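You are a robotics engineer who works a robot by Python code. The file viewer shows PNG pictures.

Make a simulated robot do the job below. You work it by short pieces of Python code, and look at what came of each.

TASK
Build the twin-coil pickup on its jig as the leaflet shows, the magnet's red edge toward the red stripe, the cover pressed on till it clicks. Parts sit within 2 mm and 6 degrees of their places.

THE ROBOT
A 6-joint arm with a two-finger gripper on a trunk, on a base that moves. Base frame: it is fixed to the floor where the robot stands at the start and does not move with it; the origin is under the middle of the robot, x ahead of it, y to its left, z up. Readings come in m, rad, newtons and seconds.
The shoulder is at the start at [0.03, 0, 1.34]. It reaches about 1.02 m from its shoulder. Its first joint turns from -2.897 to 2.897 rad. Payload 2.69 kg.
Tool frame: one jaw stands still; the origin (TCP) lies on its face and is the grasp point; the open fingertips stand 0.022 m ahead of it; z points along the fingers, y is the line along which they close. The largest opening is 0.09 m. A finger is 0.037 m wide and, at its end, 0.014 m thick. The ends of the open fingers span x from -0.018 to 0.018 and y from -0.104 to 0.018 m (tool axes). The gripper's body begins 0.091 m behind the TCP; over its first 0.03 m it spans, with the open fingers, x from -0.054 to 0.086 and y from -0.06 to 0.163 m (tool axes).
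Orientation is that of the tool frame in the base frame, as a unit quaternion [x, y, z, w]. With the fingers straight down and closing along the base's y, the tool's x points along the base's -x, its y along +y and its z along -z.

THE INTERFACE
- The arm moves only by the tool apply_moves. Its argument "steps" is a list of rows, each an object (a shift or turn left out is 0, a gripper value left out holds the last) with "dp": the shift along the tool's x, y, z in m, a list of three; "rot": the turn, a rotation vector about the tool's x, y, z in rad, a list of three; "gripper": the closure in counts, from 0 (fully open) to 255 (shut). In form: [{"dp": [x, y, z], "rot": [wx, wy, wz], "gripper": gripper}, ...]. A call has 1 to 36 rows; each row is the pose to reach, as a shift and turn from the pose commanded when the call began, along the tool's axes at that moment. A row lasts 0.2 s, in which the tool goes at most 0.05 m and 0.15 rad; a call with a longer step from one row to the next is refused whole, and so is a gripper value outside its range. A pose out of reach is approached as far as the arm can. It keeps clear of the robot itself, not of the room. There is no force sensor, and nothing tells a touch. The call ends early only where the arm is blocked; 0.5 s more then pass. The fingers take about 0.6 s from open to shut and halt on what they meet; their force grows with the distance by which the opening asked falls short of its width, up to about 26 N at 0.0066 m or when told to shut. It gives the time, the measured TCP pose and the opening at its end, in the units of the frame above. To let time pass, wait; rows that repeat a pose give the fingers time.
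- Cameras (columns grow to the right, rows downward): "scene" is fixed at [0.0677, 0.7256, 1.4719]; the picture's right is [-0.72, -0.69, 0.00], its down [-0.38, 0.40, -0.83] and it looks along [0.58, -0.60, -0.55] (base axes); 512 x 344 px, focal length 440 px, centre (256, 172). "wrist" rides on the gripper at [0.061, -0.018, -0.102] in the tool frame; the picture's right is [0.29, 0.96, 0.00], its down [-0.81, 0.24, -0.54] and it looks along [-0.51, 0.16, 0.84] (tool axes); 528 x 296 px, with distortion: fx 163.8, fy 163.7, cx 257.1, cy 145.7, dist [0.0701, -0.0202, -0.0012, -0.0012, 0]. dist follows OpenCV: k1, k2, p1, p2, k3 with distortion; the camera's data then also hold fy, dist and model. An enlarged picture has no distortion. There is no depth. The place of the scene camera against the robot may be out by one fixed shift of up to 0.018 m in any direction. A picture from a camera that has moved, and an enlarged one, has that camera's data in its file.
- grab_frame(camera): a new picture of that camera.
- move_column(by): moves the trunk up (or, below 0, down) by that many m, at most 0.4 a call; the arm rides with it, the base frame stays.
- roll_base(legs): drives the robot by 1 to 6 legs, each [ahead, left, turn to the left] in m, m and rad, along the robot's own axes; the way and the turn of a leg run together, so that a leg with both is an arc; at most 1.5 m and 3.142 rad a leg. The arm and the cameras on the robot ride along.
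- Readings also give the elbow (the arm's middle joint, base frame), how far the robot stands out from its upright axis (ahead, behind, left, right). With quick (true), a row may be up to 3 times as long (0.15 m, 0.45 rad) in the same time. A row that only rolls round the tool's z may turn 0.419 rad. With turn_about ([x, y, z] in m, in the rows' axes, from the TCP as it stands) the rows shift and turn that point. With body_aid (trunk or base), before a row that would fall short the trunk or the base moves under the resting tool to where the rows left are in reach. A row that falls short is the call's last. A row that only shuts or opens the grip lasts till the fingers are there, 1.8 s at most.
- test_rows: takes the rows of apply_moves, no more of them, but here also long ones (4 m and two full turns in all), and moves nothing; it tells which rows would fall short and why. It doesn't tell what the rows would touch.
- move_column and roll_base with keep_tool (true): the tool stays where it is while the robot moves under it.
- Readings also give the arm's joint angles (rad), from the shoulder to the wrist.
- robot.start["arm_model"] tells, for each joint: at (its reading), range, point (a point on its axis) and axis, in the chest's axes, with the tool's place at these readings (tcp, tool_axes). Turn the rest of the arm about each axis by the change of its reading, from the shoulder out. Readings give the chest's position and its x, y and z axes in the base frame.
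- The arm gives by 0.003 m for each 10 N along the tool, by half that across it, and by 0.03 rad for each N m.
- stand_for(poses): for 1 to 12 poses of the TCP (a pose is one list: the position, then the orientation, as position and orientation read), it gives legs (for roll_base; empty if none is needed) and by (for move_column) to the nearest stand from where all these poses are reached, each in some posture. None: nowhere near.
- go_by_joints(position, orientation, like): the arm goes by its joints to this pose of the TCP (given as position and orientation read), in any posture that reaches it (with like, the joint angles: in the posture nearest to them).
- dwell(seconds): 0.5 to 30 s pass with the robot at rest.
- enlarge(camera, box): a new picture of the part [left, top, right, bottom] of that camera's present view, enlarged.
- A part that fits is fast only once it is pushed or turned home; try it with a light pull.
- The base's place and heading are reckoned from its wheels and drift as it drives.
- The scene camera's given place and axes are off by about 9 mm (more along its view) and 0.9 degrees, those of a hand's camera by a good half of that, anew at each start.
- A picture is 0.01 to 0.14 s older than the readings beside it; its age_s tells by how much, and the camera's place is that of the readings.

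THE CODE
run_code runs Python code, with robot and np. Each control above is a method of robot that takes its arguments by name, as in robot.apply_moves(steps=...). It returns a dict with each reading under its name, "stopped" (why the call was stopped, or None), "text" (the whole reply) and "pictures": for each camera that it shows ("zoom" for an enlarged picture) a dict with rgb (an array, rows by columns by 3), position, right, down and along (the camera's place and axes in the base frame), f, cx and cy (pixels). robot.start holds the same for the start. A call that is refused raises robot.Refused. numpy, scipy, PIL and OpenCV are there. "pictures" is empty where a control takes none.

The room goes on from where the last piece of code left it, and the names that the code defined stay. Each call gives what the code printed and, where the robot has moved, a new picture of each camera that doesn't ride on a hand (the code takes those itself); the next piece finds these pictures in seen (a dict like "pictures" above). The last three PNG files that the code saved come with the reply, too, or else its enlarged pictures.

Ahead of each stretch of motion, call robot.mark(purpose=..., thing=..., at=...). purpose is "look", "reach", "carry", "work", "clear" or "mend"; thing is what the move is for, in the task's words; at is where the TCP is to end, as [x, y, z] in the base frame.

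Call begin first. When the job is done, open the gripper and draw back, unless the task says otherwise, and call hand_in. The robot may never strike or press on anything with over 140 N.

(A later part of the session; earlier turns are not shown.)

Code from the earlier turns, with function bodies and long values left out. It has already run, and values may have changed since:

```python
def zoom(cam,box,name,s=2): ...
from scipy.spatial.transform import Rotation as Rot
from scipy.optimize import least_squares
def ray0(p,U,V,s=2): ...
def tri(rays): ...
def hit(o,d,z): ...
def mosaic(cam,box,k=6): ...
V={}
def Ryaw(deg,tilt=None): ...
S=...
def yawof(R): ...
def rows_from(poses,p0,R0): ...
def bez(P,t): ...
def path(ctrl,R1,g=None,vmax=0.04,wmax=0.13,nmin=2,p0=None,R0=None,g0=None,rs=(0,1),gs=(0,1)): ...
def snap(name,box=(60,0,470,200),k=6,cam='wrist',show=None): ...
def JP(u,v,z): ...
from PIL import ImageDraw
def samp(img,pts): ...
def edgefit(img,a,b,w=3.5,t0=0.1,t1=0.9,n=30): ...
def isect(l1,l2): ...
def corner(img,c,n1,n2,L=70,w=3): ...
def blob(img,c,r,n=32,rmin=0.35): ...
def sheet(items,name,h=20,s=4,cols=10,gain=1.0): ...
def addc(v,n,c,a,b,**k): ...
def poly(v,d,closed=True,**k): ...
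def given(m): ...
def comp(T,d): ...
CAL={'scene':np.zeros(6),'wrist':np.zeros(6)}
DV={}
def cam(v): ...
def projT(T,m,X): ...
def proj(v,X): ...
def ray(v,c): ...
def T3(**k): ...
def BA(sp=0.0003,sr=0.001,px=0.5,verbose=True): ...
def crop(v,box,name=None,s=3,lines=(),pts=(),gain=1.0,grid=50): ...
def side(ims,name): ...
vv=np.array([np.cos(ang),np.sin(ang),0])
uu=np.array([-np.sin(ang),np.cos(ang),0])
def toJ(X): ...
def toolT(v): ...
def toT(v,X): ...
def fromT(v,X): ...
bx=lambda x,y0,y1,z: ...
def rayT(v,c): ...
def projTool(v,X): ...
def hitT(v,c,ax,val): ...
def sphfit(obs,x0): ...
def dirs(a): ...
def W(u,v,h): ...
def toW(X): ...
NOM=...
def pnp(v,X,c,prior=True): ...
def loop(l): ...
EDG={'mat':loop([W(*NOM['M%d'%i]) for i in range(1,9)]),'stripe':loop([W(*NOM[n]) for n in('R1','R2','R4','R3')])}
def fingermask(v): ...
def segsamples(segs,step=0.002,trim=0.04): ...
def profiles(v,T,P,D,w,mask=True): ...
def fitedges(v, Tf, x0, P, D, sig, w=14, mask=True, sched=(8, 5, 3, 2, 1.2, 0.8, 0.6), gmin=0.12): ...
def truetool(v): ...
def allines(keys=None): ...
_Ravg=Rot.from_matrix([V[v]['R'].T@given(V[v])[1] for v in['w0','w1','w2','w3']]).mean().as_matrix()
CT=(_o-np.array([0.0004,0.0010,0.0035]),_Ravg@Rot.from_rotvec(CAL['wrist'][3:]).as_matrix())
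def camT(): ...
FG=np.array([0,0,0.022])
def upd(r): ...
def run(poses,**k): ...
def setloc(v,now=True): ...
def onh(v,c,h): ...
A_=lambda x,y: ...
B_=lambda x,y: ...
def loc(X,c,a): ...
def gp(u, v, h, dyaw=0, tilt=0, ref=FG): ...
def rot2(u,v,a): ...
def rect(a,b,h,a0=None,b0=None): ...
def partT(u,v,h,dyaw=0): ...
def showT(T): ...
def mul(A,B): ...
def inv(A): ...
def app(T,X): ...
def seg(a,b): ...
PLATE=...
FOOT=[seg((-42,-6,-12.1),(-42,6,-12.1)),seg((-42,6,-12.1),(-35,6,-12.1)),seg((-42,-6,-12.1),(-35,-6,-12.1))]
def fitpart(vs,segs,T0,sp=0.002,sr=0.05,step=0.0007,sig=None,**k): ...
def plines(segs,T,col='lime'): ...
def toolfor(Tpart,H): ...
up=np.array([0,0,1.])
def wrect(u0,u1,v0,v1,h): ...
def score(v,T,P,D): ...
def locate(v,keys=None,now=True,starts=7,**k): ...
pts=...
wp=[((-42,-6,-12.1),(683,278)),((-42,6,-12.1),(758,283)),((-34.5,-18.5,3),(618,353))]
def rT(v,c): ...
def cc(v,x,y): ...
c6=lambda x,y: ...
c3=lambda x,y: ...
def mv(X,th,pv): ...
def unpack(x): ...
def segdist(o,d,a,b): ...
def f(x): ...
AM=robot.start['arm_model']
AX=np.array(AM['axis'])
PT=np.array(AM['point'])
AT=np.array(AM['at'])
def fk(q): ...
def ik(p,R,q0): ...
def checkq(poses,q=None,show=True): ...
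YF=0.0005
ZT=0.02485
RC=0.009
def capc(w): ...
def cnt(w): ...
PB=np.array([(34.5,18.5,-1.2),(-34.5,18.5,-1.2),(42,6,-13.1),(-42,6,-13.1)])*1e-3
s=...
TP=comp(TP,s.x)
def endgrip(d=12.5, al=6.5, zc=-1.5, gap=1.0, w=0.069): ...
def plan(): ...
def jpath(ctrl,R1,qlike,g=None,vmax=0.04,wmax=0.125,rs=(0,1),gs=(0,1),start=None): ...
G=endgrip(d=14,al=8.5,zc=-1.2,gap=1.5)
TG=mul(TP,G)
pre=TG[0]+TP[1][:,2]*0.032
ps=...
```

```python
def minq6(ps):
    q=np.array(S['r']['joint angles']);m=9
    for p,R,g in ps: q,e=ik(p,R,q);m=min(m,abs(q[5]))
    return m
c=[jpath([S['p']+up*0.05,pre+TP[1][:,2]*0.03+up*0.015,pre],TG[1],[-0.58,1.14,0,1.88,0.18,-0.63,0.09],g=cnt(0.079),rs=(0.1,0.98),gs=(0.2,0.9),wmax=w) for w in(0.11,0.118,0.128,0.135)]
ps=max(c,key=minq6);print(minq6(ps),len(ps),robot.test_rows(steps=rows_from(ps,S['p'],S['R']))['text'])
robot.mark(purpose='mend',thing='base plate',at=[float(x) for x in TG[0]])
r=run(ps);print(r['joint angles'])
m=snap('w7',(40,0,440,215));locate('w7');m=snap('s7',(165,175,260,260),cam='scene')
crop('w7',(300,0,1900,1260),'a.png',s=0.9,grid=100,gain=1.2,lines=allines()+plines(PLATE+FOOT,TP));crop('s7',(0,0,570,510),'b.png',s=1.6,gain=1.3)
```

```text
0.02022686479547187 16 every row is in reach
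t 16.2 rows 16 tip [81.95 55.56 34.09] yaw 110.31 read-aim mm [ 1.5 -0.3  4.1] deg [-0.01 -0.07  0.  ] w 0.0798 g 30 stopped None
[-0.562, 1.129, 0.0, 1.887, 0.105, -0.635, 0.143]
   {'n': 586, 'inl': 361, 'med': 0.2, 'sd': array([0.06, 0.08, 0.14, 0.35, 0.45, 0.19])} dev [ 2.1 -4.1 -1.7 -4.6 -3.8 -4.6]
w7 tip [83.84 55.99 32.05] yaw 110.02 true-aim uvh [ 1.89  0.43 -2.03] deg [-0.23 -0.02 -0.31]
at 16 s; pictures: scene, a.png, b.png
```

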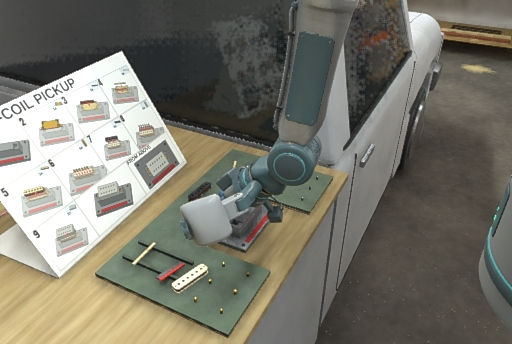

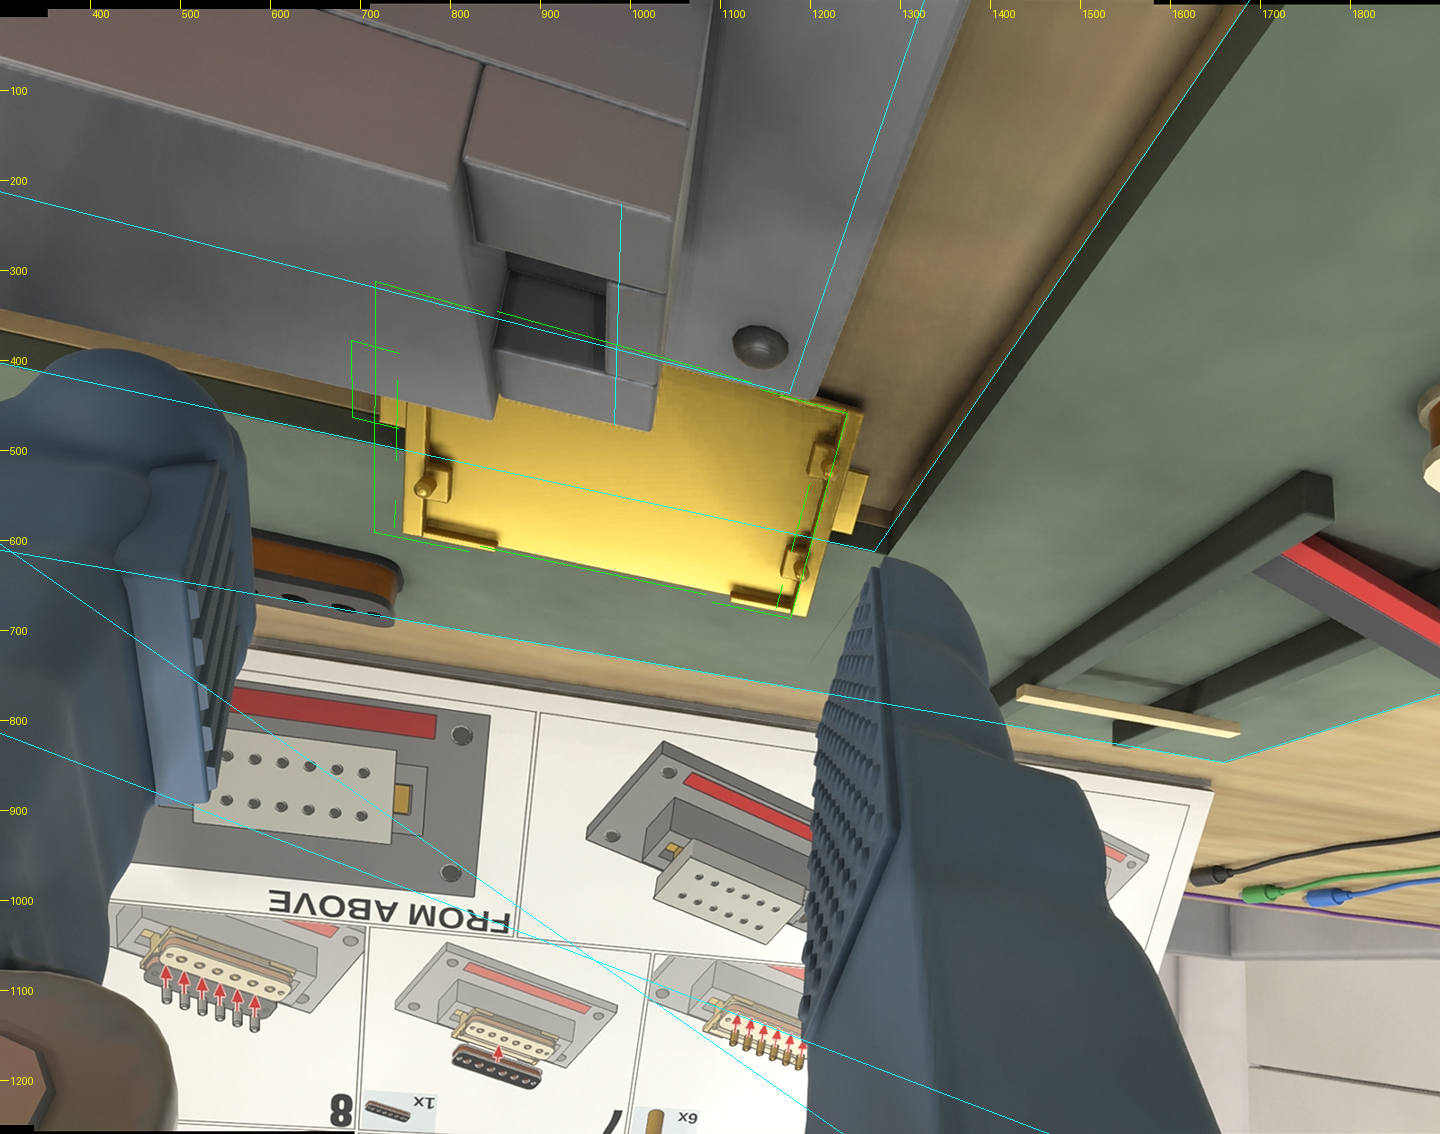

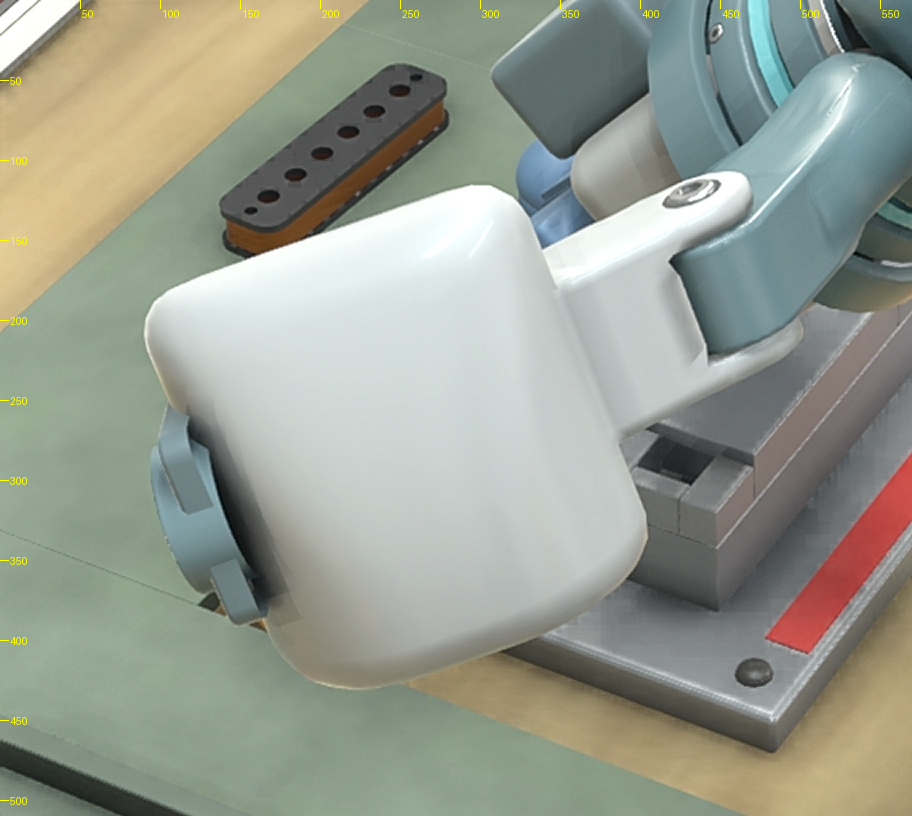

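```python
def manual(v,l,now=True):
    d,e=pnp(v,np.array([W(*a) for a,b in l]),np.array([b for a,b in l],float));print('pnp',np.round(d*1e3,1),np.round(e,1))
    m=V[v];T0=comp(given(m),CAL['wrist']);P,D=segsamples(sum(EDG.values(),[]),0.0015)
    x,info=fitedges(v,lambda d:comp(T0,d),d,P,D,np.r_[[0.001]*3,[0.003]*3],sched=(2,1.2,.8,.6));DV[v]=x;print(info,np.round(x*1e3,1));setloc(v,now)
manual('w7',[((95,80,0),(1285.6,615.6)),((245,170,0),(1660,847.8)),((47.9,-14.6,27),(1045.6,241)),((47.9,14.6,27),(1024.4,479)),((31.9,14.8,30),(849,465.6)),((31.9,-14.8,30),(800,209)),((69.4,39.3,-.3),(1209,442))])
GOOD=['w0','w1','w2','w3','w4','w5','w6','w7']
WB=(np.zeros(3),np.eye(3))  # my world frame against the base frame, taken about the jig
def handeye(vs):
    C={v:cam(v) for v in vs}
    def f(x,rep=False):
        r=[];Rw=Rot.from_rotvec(x[9:12]).as_matrix();j=W(0,0,30)
        for v in vs:
            T=comp(given(V[v]),x[:6]);p=j+Rw@(T[0]-j)+x[6:9];R=Rw@T[1]
            a=(p-C[v][0]);b=Rot.from_matrix(R@C[v][1].T).as_rotvec();r+=list(a/0.0006)+list(b/0.001)
            if rep: print(v,np.round(a*1e3,1),np.round(np.degrees(b),2))
        return np.r_[r,x[:3]/0.005,x[3:6]/0.01,x[9:12]/0.003]
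    s=least_squares(f,np.r_[CAL['wrist'],np.zeros(6)],x_scale=1e-3);f(s.x,True);sd=np.sqrt(np.diag(np.linalg.inv(s.jac.T@s.jac)));print(np.round(s.x*1e3,1),np.round(sd*1e3,1));return s.x
x=handeye(GOOD)
NOMC=(np.array([0.0612,-0.0178,-0.1018]),_Ravg)
tc=comp(NOMC,x[:6]);print('camera in true tool',tc[0]*1e3,'mine',CT[0]*1e3,np.degrees(Rot.from_matrix(tc[1]@CT[1].T).as_rotvec()))
TP7=fitpart('w7',PLATE,TP,sched=(5,3,2,1.2,.8,.6))
crop('w7',(600,150,1400,750),'a.png',s=1.8,grid=100,gain=1.0,lines=allines()+plines(PLATE+FOOT,TP7))
```

```text
pnp [-1.2 -3.  -5.1 -1.1  0.3 -4.9] [ 0.3  0.2  1.6 -0.4  1.9  5.1 -2.1 -1.6 -2.  -0.2  0.3 -0.3 -8.   1.6]
{'n': 601, 'inl': 403, 'med': 0.16, 'sd': array([0.05, 0.05, 0.1 , 0.25, 0.38, 0.16])} [-1.3 -3.2 -5.4 -0.7  0.  -3.5]
w7 tip [80.19 53.32 33.57] yaw 110.17 true-aim uvh [-1.76 -2.24 -0.52] deg [ 0.04  0.02 -0.14]
w0 [-0.1 -0.6 -0.2] [-0.06 -0.07  0.05]
w1 [-0.1  0.3 -0.5] [ 0.04  0.04 -0.01]
w2 [ 0.9 -0.   0.5] [0.03 0.01 0.05]
w3 [-0.8 -0.5 -0.6] [ 0.04  0.04 -0.06]
w4 [-0.2  0.6  0.9] [-0.05  0.05 -0.01]
w5 [-0.2  0.1 -0.8] [-0.04 -0.1   0.04]
w6 [ 0.6 -0.5  0.6] [-0.03  0.01  0.02]
w7 [-0.2  0.6  0.1] [ 0.03  0.03 -0.07]
[ 1.9  7.8 -6.4  1.4  1.1  0.9  0.1 -0.9 -8.7  0.1 -0.3 -3.1] [0.3 0.9 0.8 0.5 0.9 1.  0.4 0.4 1.1 0.5 0.5 1.2]
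camera in true tool [  58.727   -15.0854 -111.3368] mine [  59.4165  -15.5775 -105.5227] [-0.007 -0.012 -0.216]
  part uvh [44.77 62.62  4.15] roll(+v side down) -40.19 pitch(+u end down) 0.57 yaw -1.71 {'n': 338, 'inl': 178, 'med': 0.46, 'sd': array([0.04, 0.03, 0.09, 3.6 , 6.33, 2.14])}
at 16 s; pictures: a.png
```

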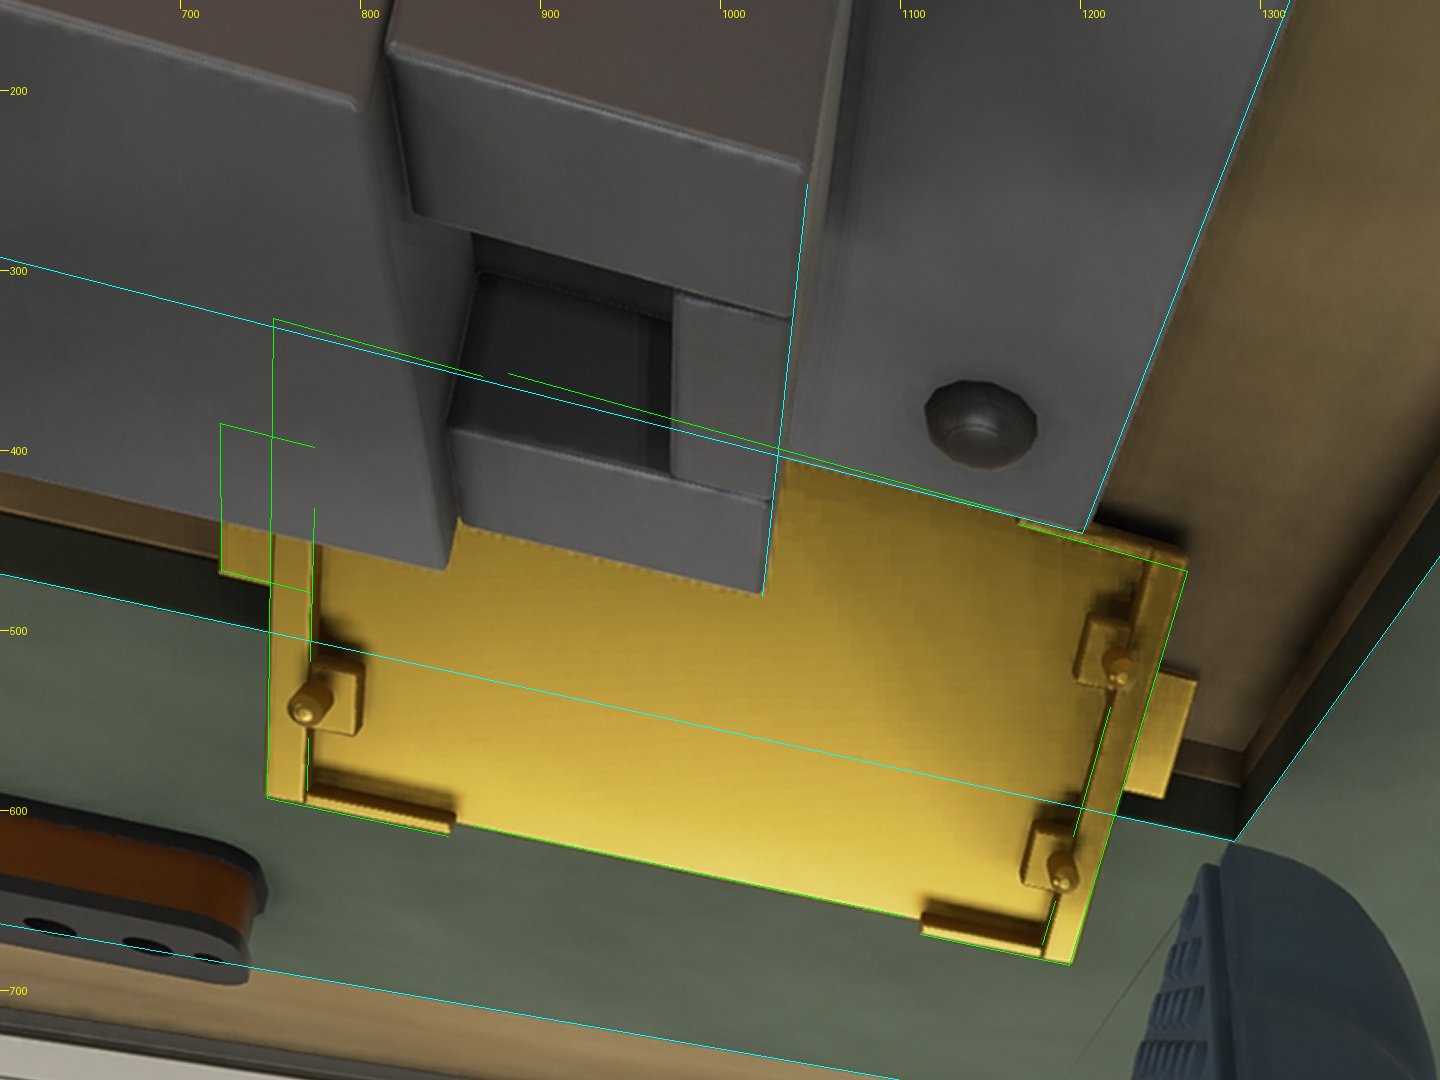

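```python
HE=x.copy();TO=np.array([0.0006,0,0.0037])
def rows_from(poses,p0,R0):
    return [dict(dp=[float(x) for x in R0.T@(p+R@TO-p0-R0@TO)],rot=[float(x) for x in Rot.from_matrix(R0.T@R).as_rotvec()],**({} if g is None else {'gripper':int(round(g))})) for p,R,g in poses]
def predicted(v):
    T=comp(given(V[v]),HE[:6]);Rw=Rot.from_rotvec(HE[9:12]).as_matrix();j=W(0,0,30);return j+Rw@(T[0]-j)+HE[6:9],Rw@T[1]
def delta(T0,T): return np.r_[T0[1].T@(T[0]-T0[0]),Rot.from_matrix(T0[1].T@T[1]).as_rotvec()]
def locate(v,keys=None,now=True,starts=8,**k):
    m=V[v];T0=comp(given(m),CAL['wrist']);segs=sum([EDG[a] for a in (keys or EDG)],[]);P,D=segsamples(segs,0.0015)
    da=delta(T0,mul((m.get('p_aim',m['p']),m.get('R_aim',m['R'])),CT));dh=delta(T0,predicted(v))
    rng=np.random.default_rng(0);best=None
    for i in range(starts):
        d0=dh.copy()
        if i==1: d0[:3]=da[:3]
        if i>=2: d0[:3]=0.65*dh[:3]+0.35*da[:3]+(rng.normal(0,0.0006,3) if i>2 else 0)
        x,info=fitedges(v,lambda d:comp(T0,d),d0,P,D,np.r_[[0.002]*3,[0.002]*3],sched=(5,3,2,1.2,0.8,0.6) if i<3 else (3,2,1.2,.8,.6),**k);sc_=score(v,comp(T0,x),P,D)
        if best is None or sc_>best[0]: best=(sc_,x,info)
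    DV[v]=best[1];print('  ',best[2],'vs reading',np.round((best[1]-dh)*1e3,1));setloc(v,now)
TP=((TP[0]+TP7[0])/2,TP[1]);TG=mul(TP,G)
r=run(path([TG[0]+TP[1][:,2]*0.012,TG[0]],TG[1],vmax=0.012))
m=snap('w8',(40,0,440,215));locate('w8')
T8=fitpart('w8',PLATE,TP,sched=(3,2,1.2,.8,.6),sr=0.01)
def report(Tp):
    H=mul(inv(Tp),(S['p'],S['R']));print('tip in part',np.round(app(H,[0,YF,ZT])*1e3,1),'capsule',np.round(app(H,capc(S['w']))*1e3,1))
report(T8)
crop('w8',(300,0,1900,1260),'a.png',s=0.9,grid=100,gain=1.2,lines=allines()+plines(PLATE+FOOT,T8))
```

```text
t 17.3 rows 4 tip [81.1  77.27 10.38] yaw 110.31 read-aim mm [1.5 1.9 2.3] deg [-0.01 -0.07  0.  ] w 0.0798 g 30 stopped None
   {'n': 498, 'inl': 330, 'med': 0.18, 'sd': array([0.04, 0.03, 0.07, 0.19, 0.41, 0.18])} vs reading [-0.2  0.8  1.3  2.3 -1.5  1.1]
w8 tip [81.37 76.05 10.74] yaw 110.29 true-aim uvh [ 0.27 -1.22  0.36] deg [ 0.11 -0.1  -0.01]
  part uvh [44.82 62.54  3.93] roll(+v side down) -42.43 pitch(+u end down) 0.89 yaw -2.28 {'n': 338, 'inl': 184, 'med': 0.4, 'sd': array([0.04, 0.03, 0.07, 3.07, 3.75, 1.62])}
tip in part [ 38.  -13.4  -5.8] capsule [-53.2 -14.    3.1]
at 17 s; pictures: scene, a.png
```

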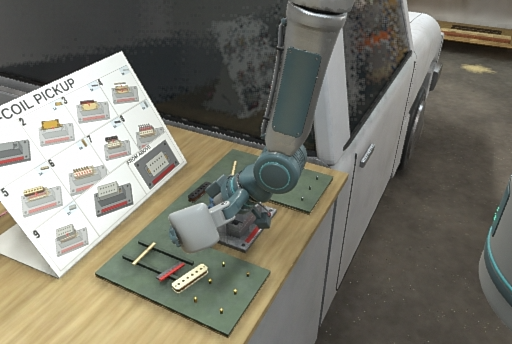

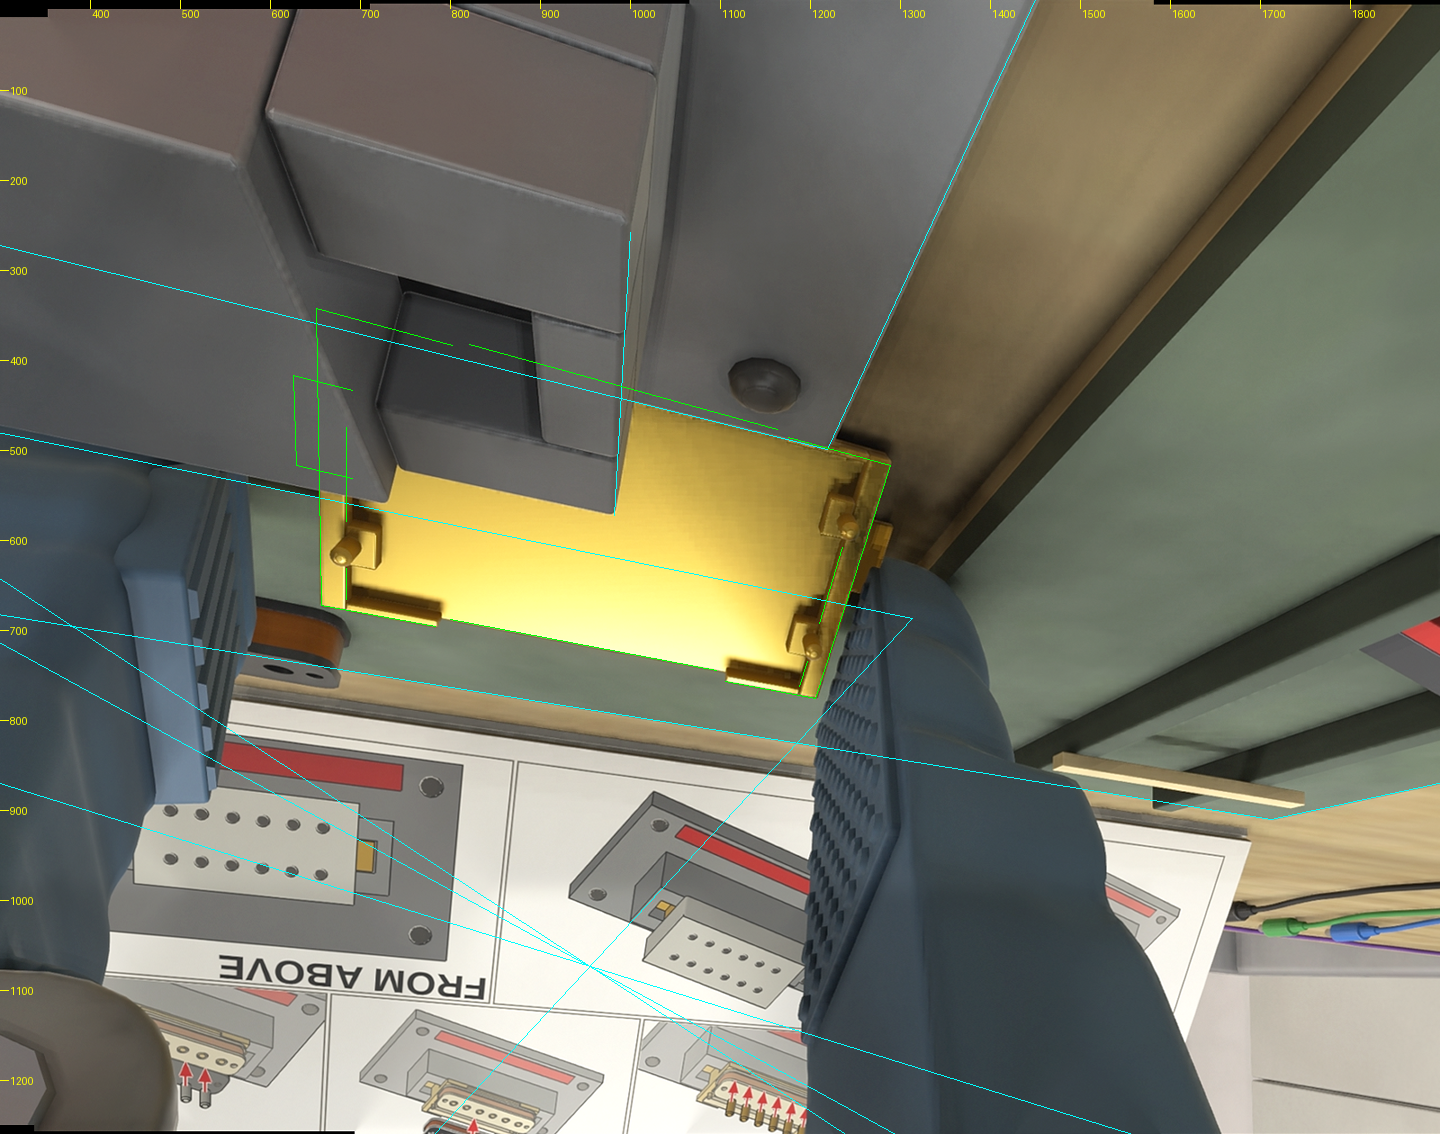

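```python
G2=endgrip(d=13.5,al=8.5,zc=-1.6,gap=0.4);TG=mul(TP,G2)
g=cnt(0.066)
r=run([(TG[0],S['R'],S['g']),(TG[0],S['R'],cnt(0.073)),(TG[0],S['R'],g)])
m=snap('w9',(100,0,400,215));locate('w9')
T9=fitpart('w9',PLATE,TP,sched=(5,3,2,1.2,.8,.6),sr=0.01);report(T9)
crop('w9',(100,300,1100,900),'a.png',s=1.4,grid=100,gain=1.0,lines=allines()+plines(PLATE+FOOT,T9))
```

```text
t 18.4 rows 3 tip [80.02 77.11  9.72] yaw 110.29 read-aim mm [4.2 1.5 2.9] deg [ 0.08 -0.16  0.11] w 0.0683 g 67 stopped None
   {'n': 437, 'inl': 297, 'med': 0.27, 'sd': array([0.04, 0.04, 0.1 , 0.22, 0.48, 0.24])} vs reading [-0.3  1.5 -0.5 -0.3 -1.4  4.3]
w9 tip [79.88 77.39  9.8 ] yaw 110.29 true-aim uvh [-0.15  0.28  0.09] deg [-0.19  0.1  -0.02]
  part uvh [45.21 63.11  3.94] roll(+v side down) -40.12 pitch(+u end down) 1.46 yaw -2.81 {'n': 331, 'inl': 167, 'med': 0.38, 'sd': array([0.04, 0.03, 0.08, 2.6 , 3.39, 1.64])}
tip in part [ 36.3 -13.5  -6. ] capsule [-42.9 -14.   -1.5]
at 18 s; pictures: scene, a.png
```

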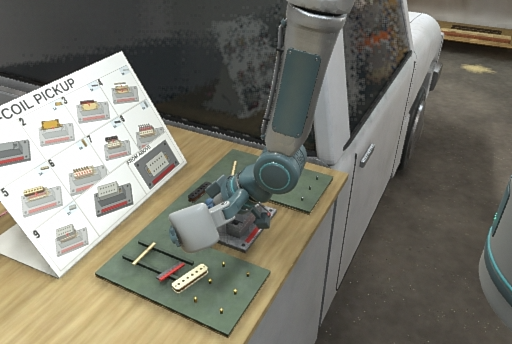

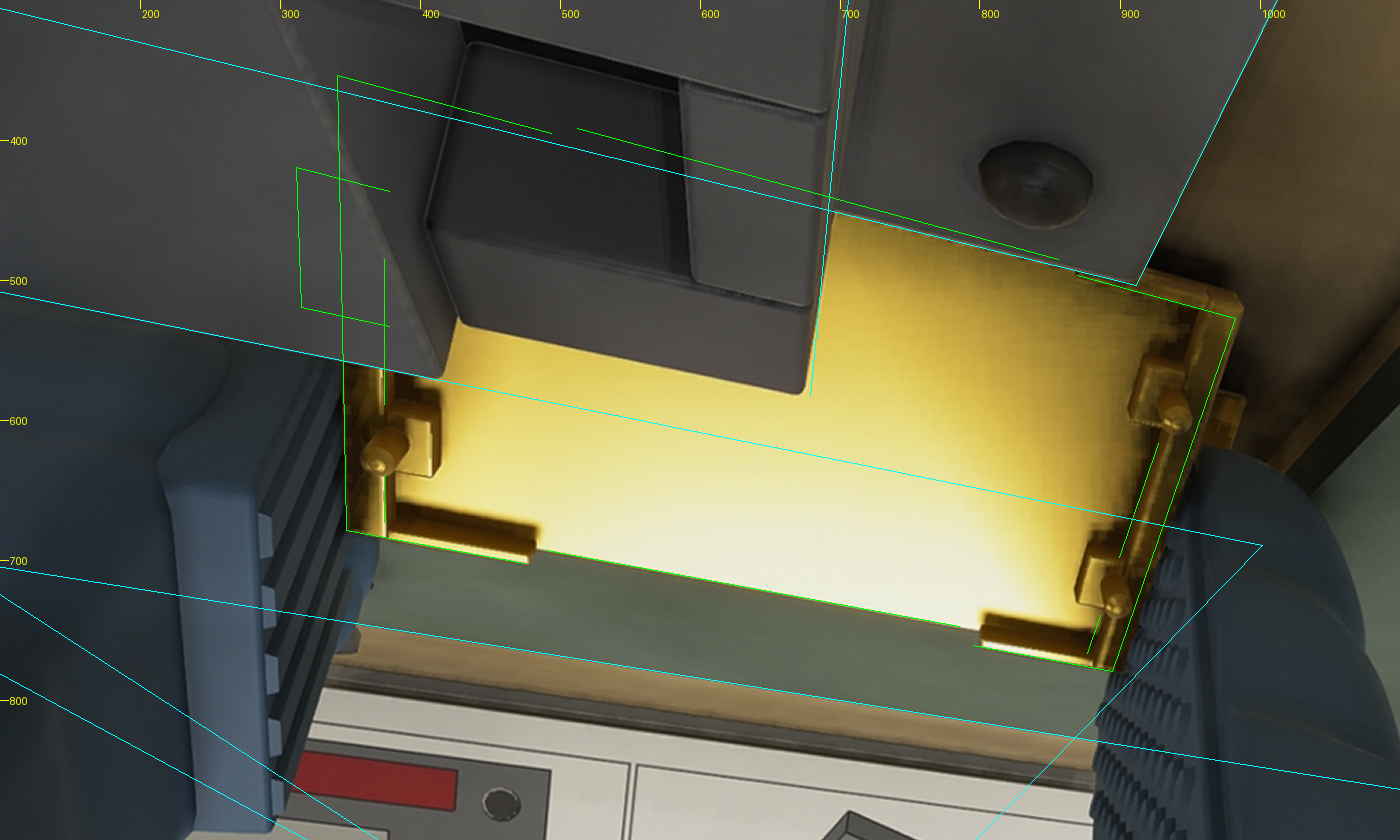

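```python
H9=mul(inv((S['p'],S['R'])),TP)
pJ,RJt=toolfor(partT(0,0,47),H9)
robot.mark(purpose='carry',thing='base plate',at=[float(x) for x in pJ])
r=run(path([S['p']+up*0.024-vv*0.003],S['R'],vmax=0.015))
m=snap('w10',(100,0,400,215));locate('w10')
T10=fitpart('w10',PLATE+FOOT,mul((S['p'],S['R']),H9),sched=(8,5,3,2,1.2,.8,.6),sr=0.02);report(T10)
crop('w10',(100,200,1100,900),'a.png',s=1.4,grid=100,gain=1.0,lines=allines()+plines(PLATE+FOOT,T10))
```

```text
t 19.3 rows 2 tip [79.88 74.39 33.8 ] yaw 110.29 read-aim mm [4.9 2.8 2.5] deg [-0.07 -0.01  0.13] w 0.0683 g 67 stopped None
   {'n': 473, 'inl': 253, 'med': 0.36, 'sd': array([0.07, 0.08, 0.13, 0.41, 0.53, 0.35])} vs reading [ 3.   0.9 -3.2 -2.7 -7.4 -9.9]
w10 tip [80.87 70.85 36.18] yaw 110.15 true-aim uvh [ 0.99 -3.54  2.38] deg [-0.28 -0.61 -0.17]
  part uvh [46.09 55.58 30.75] roll(+v side down) -41.34 pitch(+u end down) 0.92 yaw -1.18 {'n': 318, 'inl': 262, 'med': 0.17, 'sd': array([0.03, 0.02, 0.06, 1.59, 2.5 , 0.92])}
tip in part [ 36.  -14.7  -8. ] capsule [-43.  -13.8  -1.2]
at 19 s; pictures: scene, a.png
```

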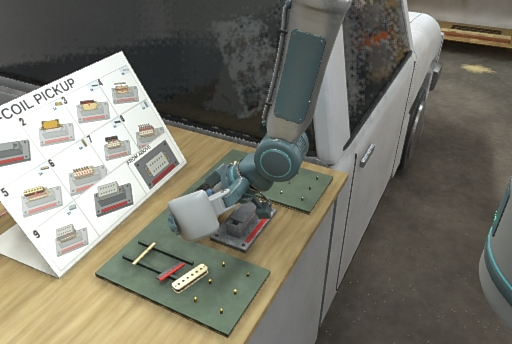

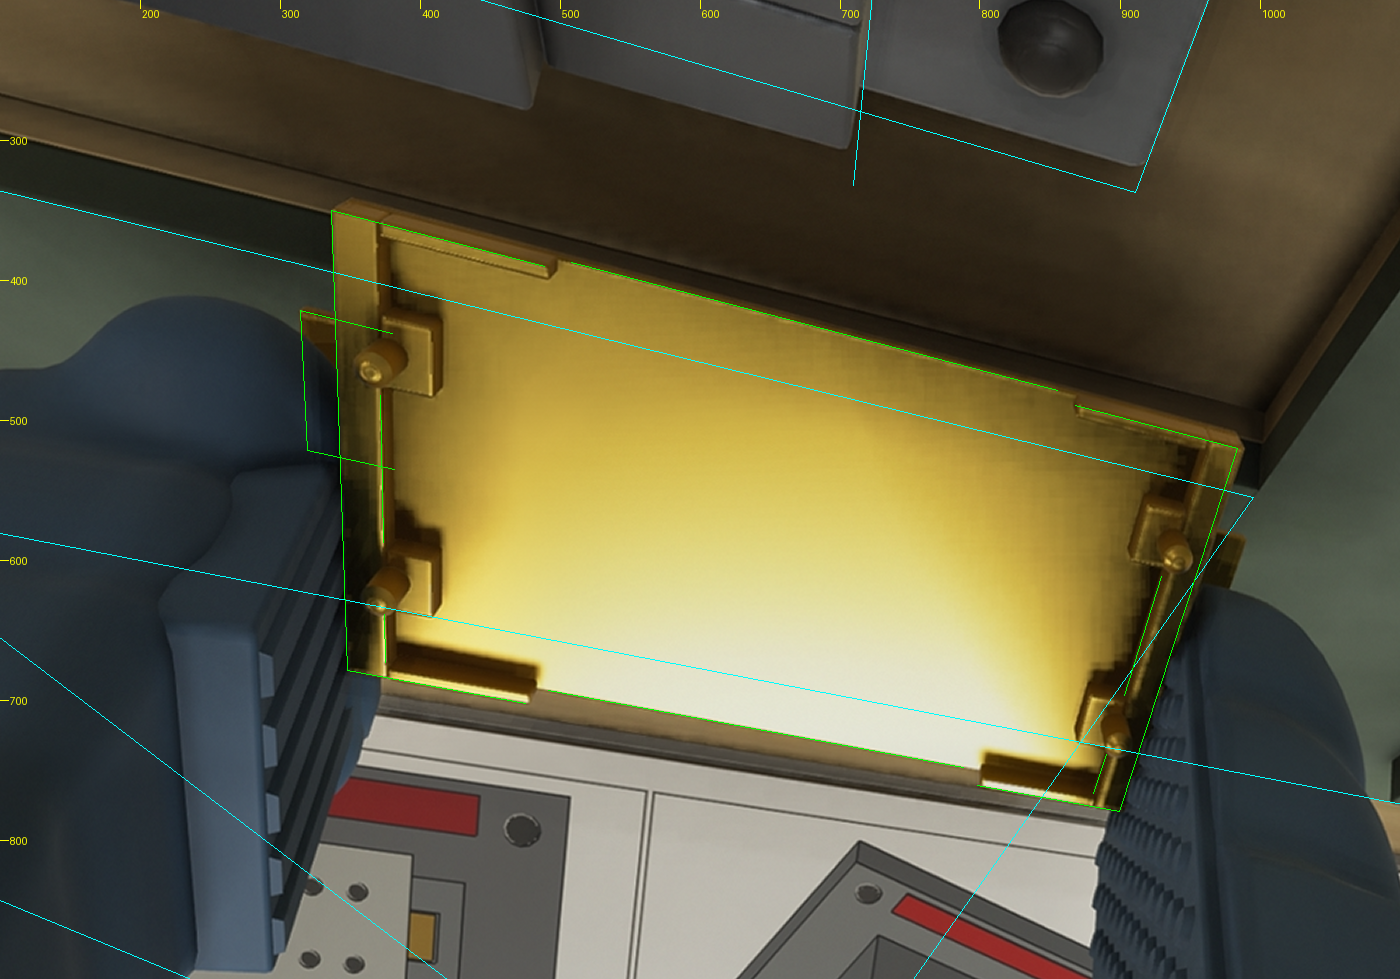

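```python
MATP=[W(*NOM['M%d'%i]) for i in range(1,9)]
SIDE=[]
for (a,b),n in zip(loop(MATP),[-vv,uu,-vv,-uu,-vv,uu,vv,-uu]):
    SIDE.append((a-up*0.005,b-up*0.005,n))
for (a,b),n in zip(wrect(-70,70,-40,40,-9),[-vv,uu,vv,-uu]): SIDE.append((a,b,n))
for (a,b),n in zip(wrect(-48,48,-15,15,0),[-vv,uu,vv,-uu]): SIDE.append((a,b,n))
EDG['ped']=[(W(s*47.7,-14.6,27),W(s*47.7,14.6,27)) for s in(1,-1)]+[(W(s*33,t*14.75,27),W(s*47.7,t*14.75,27)) for s in(1,-1) for t in(1,-1)]
EDG['pedtop']=wrect(-31.8,31.8,-14.75,14.75,30)
OCC={'ped':(partT(0,0,0),np.array([-47,-14,0.5]),np.array([47,14,26])),'top':(partT(0,0,0),np.array([-31,-14,20]),np.array([31,14,29.3])),'base':(partT(0,0,0),np.array([-68.5,-38.5,-9]),np.array([68.5,38.5,-1])),
 'm1':(partT(0,0,0),np.array([95.5,-169.5,-9]),np.array([244.5,104.5,-.5])),'m2':(partT(0,0,0),np.array([-244.5,-169.5,-9]),np.array([-95.5,104.5,-.5])),'m3':(partT(0,0,0),np.array([-100,-169.5,-9]),np.array([100,-80.5,-.5]))}
def hidden(o,P,occ):
    hid=np.zeros(len(P),bool)
    for T,lo,hi in occ:
        a=(o-T[0])@T[1]*1e3;d=(P-T[0])@T[1]*1e3-a;d[abs(d)<1e-9]=1e-9;t1=(lo-a)/d;t2=(hi-a)/d
        tn=np.minimum(t1,t2).max(1);tf=np.maximum(t1,t2).min(1);hid|=(tn<tf)&(tn<0.998)&(tf>0)
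    return hid
HELD=[]
def modelpts(v,T,keys=None):
    segs=sum([EDG[a] for a in (keys or EDG)],[])+[(a,b) for a,b,n in SIDE if (T[0]-a)@n>0.25*abs(T[0][2]-a[2])]
    P,D=segsamples(segs,0.0012);tool=mul(T,inv(CT))
    k=~hidden(T[0],P,list(OCC.values())+[(mul(tool,H),lo,hi) for H,lo,hi in HELD]);return P[k],D[k]
def locate(v,keys=None,now=True,starts=8,**k):
    m=V[v];T0=comp(given(m),CAL['wrist']);Th=predicted(v);P,D=modelpts(v,Th,keys)
    da=delta(T0,mul((m.get('p_aim',m['p']),m.get('R_aim',m['R'])),CT));dh=delta(T0,Th)
    rng=np.random.default_rng(0);best=None
    for i in range(starts):
        d0=dh.copy()
        if i==1: d0[:3]=da[:3]
        if i>=2: d0[:3]=0.65*dh[:3]+0.35*da[:3]+(rng.normal(0,0.0006,3) if i>2 else 0)
        x,info=fitedges(v,lambda d:comp(T0,d),d0,P,D,np.r_[[0.001]*3,[0.001]*3],sched=(5,3,2,1.2,0.8,0.6) if i<3 else (3,2,1.2,.8,.6),gmin=0.08,**k)
        sc_=np.log(score(v,comp(T0,x),P,D))-0.01*(((x-dh)/np.r_[[0.0007]*3,[0.0015]*3])**2).sum()
        if best is None or sc_>best[0]: best=(sc_,x,info)
    DV[v]=best[1];m['mp']=P;print('  ',best[2],'vs reading',np.round((best[1]-dh)*1e3,1));setloc(v,now)
def dots(v,box,name=None,s=1,**k):
    im=crop(v,box,None,s=s,**k);d=ImageDraw.Draw(im)
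    if 'mp' in V[v]:
        P=V[v]['mp'];T=cam(v);P=P[((P-T[0])@T[1])[:,2]>0.02]
        for x,y in (proj(v,P)-np.round(box[:2]))*s-0.5: d.rectangle([x-.5,y-.5,x+.5,y+.5],fill='cyan')
    if name: im.save(name)
    return im
HELD=[(H9,np.array([-35,-19,-2]),np.array([35,19,3]))]
locate('w10')
T10=fitpart('w10',PLATE+FOOT,mul((S['p'],S['R']),H9),sched=(8,5,3,2,1.2,.8,.6),sr=0.02);report(T10)
H10=mul(inv((S['p'],S['R'])),T10)
dots('w10',(0,0,1700,1000),'a.png',s=0.9,grid=100,gain=1.5,lines=plines(PLATE+FOOT,T10))
```

```text
{'n': 475, 'inl': 336, 'med': 0.38, 'sd': array([0.05, 0.05, 0.09, 0.25, 0.41, 0.26])} vs reading [ 1.4  1.6  0.2  2.4 -2.2 -3.5]
w10 tip [80.96 74.11 35.36] yaw 110.28 true-aim uvh [ 1.08 -0.28  1.55] deg [ 0.14 -0.28  0.  ]
  part uvh [46.17 58.9  29.84] roll(+v side down) -40.92 pitch(+u end down) 0.55 yaw -1.13 {'n': 318, 'inl': 262, 'med': 0.17, 'sd': array([0.03, 0.02, 0.06, 1.59, 2.5 , 0.92])}
tip in part [ 36.  -14.7  -8. ] capsule [-43.  -13.8  -1.2]
at 19 s; pictures: a.png
```

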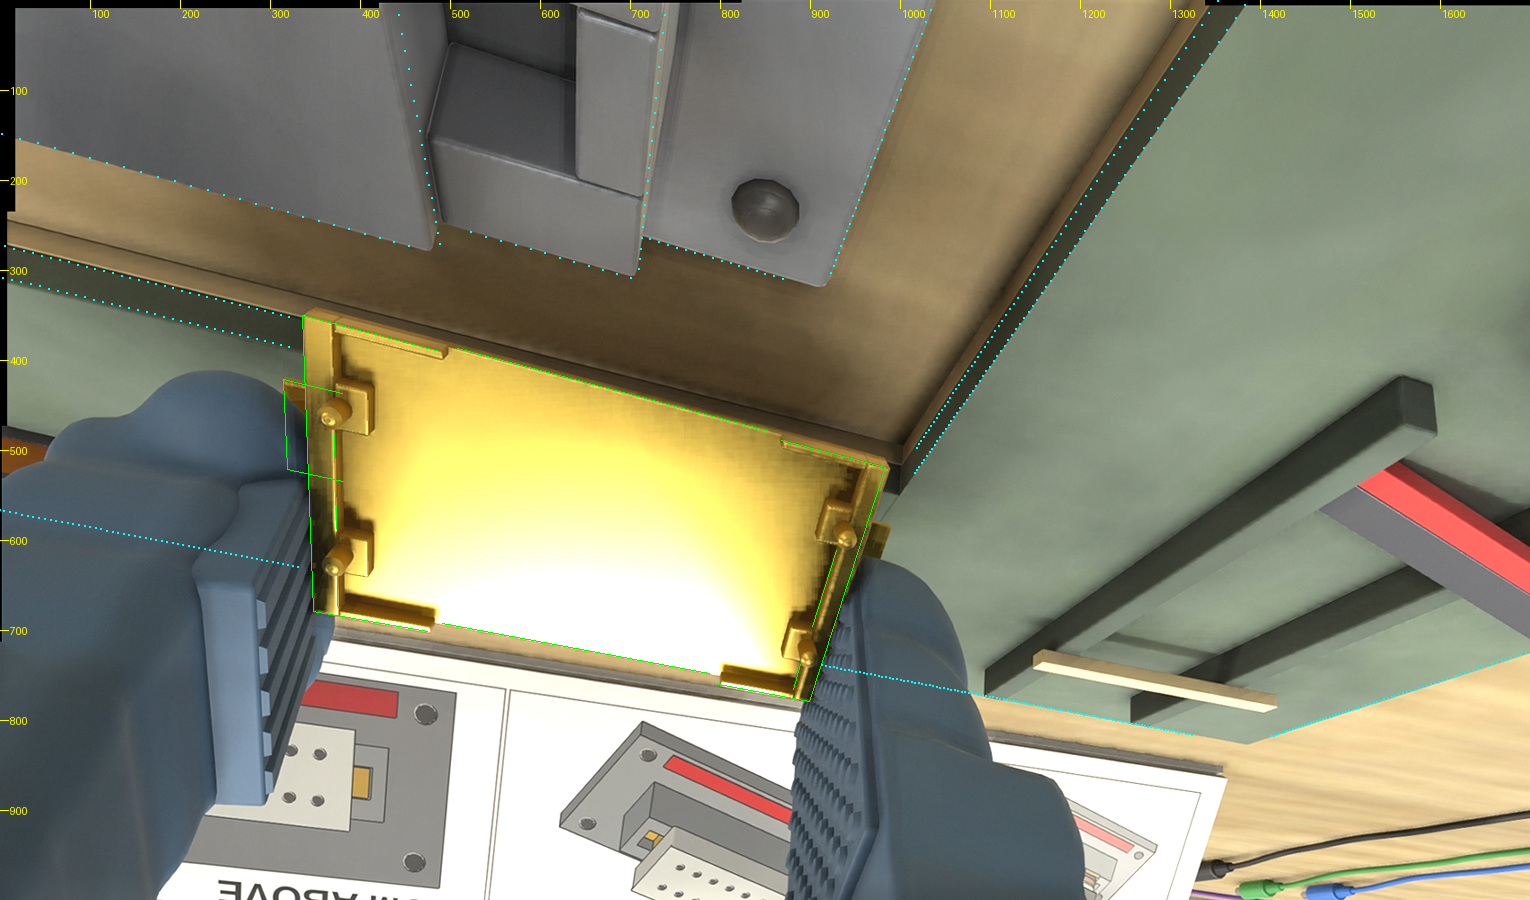

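```python
def gstep(ps,g,k=1):
    return [(p,R,(None if i<k else g)) for i,(p,R,_) in enumerate(ps)]
pJ,RJt=toolfor(partT(0,0,47),H10)
c=[jpath([S['p']+up*0.035,pJ+up*0.02,pJ],RJt,[-0.5,1.0,0,1.7,0.3,0.4,-0.1],rs=(0.0,0.92),wmax=w,vmax=0.03) for w in(0.1,0.11,0.118,0.128,0.135)]
ps=max(c,key=minq6);checkq(ps)
for p,R,g in ps: print(np.round(toW(app(mul((p,R),H10),np.array([[0,18.5,-1.2],[0,6,-13.1]])*1e-3)).ravel()),end=' ')
t=robot.test_rows(steps=rows_from(ps,S['p'],S['R']))['text'];print(t)
if t.startswith('every'):
    r=run(ps);print(r['joint angles'])
    m=snap('w11',(40,0,440,215));locate('w11');m=snap('s11',(200,170,285,250),cam='scene')
    T11=fitpart('w11',PLATE+FOOT,mul((S['p'],S['R']),H10),sched=(8,5,3,2,1.2,.8,.6),sr=0.02);report(T11)
    dots('w11',(300,0,2000,1000),'a.png',s=0.9,grid=100,gain=1.1,lines=plines(PLATE+FOOT,T11));crop('s11',(0,0,510,480),'b.png',s=2,gain=1.2,lines=plines(PLATE+FOOT,T11))
```

```text
[81. 73. 39.] [-0.55  1.13  0.    1.82  0.11 -0.52  0.12] step 0.06 
[78. 70. 47.] [-0.55  1.09  0.    1.81  0.14 -0.4   0.08] step 0.12 
[71. 62. 54.] [-0.53  1.05  0.    1.79  0.17 -0.24  0.04] step 0.16 
[63. 52. 57.] [-0.52  1.03  0.    1.77  0.21 -0.09 -0.01] step 0.15 
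[55. 42. 57.] [-0.5   1.02  0.    1.73  0.22  0.06 -0.02] step 0.15 
[48. 33. 56.] [-0.47  1.02  0.    1.69  0.26  0.2  -0.07] step 0.14 
[41. 23. 53.] [-0.44  1.04  0.    1.64  0.29  0.34 -0.11] step 0.14 
[37. 17. 49.] [-0.42  1.06  0.    1.59  0.31  0.44 -0.14] step 0.10 
[35. 15. 42.] [-0.42  1.08  0.    1.58  0.31  0.45 -0.14] step 0.02 
[46. 44. 22. 45. 61. 21.] [43. 39. 33. 42. 56. 30.] [36. 30. 43. 35. 47. 39.] [28. 20. 50. 27. 36. 44.] [20.  9. 54. 20. 25. 46.] [13. -1. 56. 13. 14. 46.] [  6. -10.  55.   6.   4.  44.] [  2. -16.  52.   2.  -3.  41.] [  0. -19.  46.   0.  -6.  34.] every row is in reach
t 21.6 rows 9 tip [35.09 14.59 41.76] yaw 106.20 read-aim mm [0.2 1.5 1.2] deg [ 0.49 -0.03  0.28] w 0.0683 g 67 stopped None
[-0.421, 1.07, 0.0, 1.592, 0.332, 0.447, -0.162]
   {'n': 1453, 'inl': 1042, 'med': 0.5, 'sd': array([0.03, 0.03, 0.01, 0.15, 0.12, 0.13])} vs reading [ 1.6 -0.7 -0.4  1.7 -0.5  1.4]
w11 tip [35.47 14.42 40.79] yaw 106.39 true-aim uvh [ 0.37 -0.17 -0.97] deg [0.03 0.44 0.19]
  part uvh [ 0.49 -0.32 46.26] roll(+v side down) 0.17 pitch(+u end down) -0.61 yaw 0.25 {'n': 286, 'inl': 258, 'med': 0.24, 'sd': array([0.02, 0.02, 0.05, 1.51, 2.72, 1.05])}
tip in part [ 35.7 -15.   -8.6] capsule [-43.2 -14.   -1.5]
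at 22 s; pictures: scene, a.png, b.png
```

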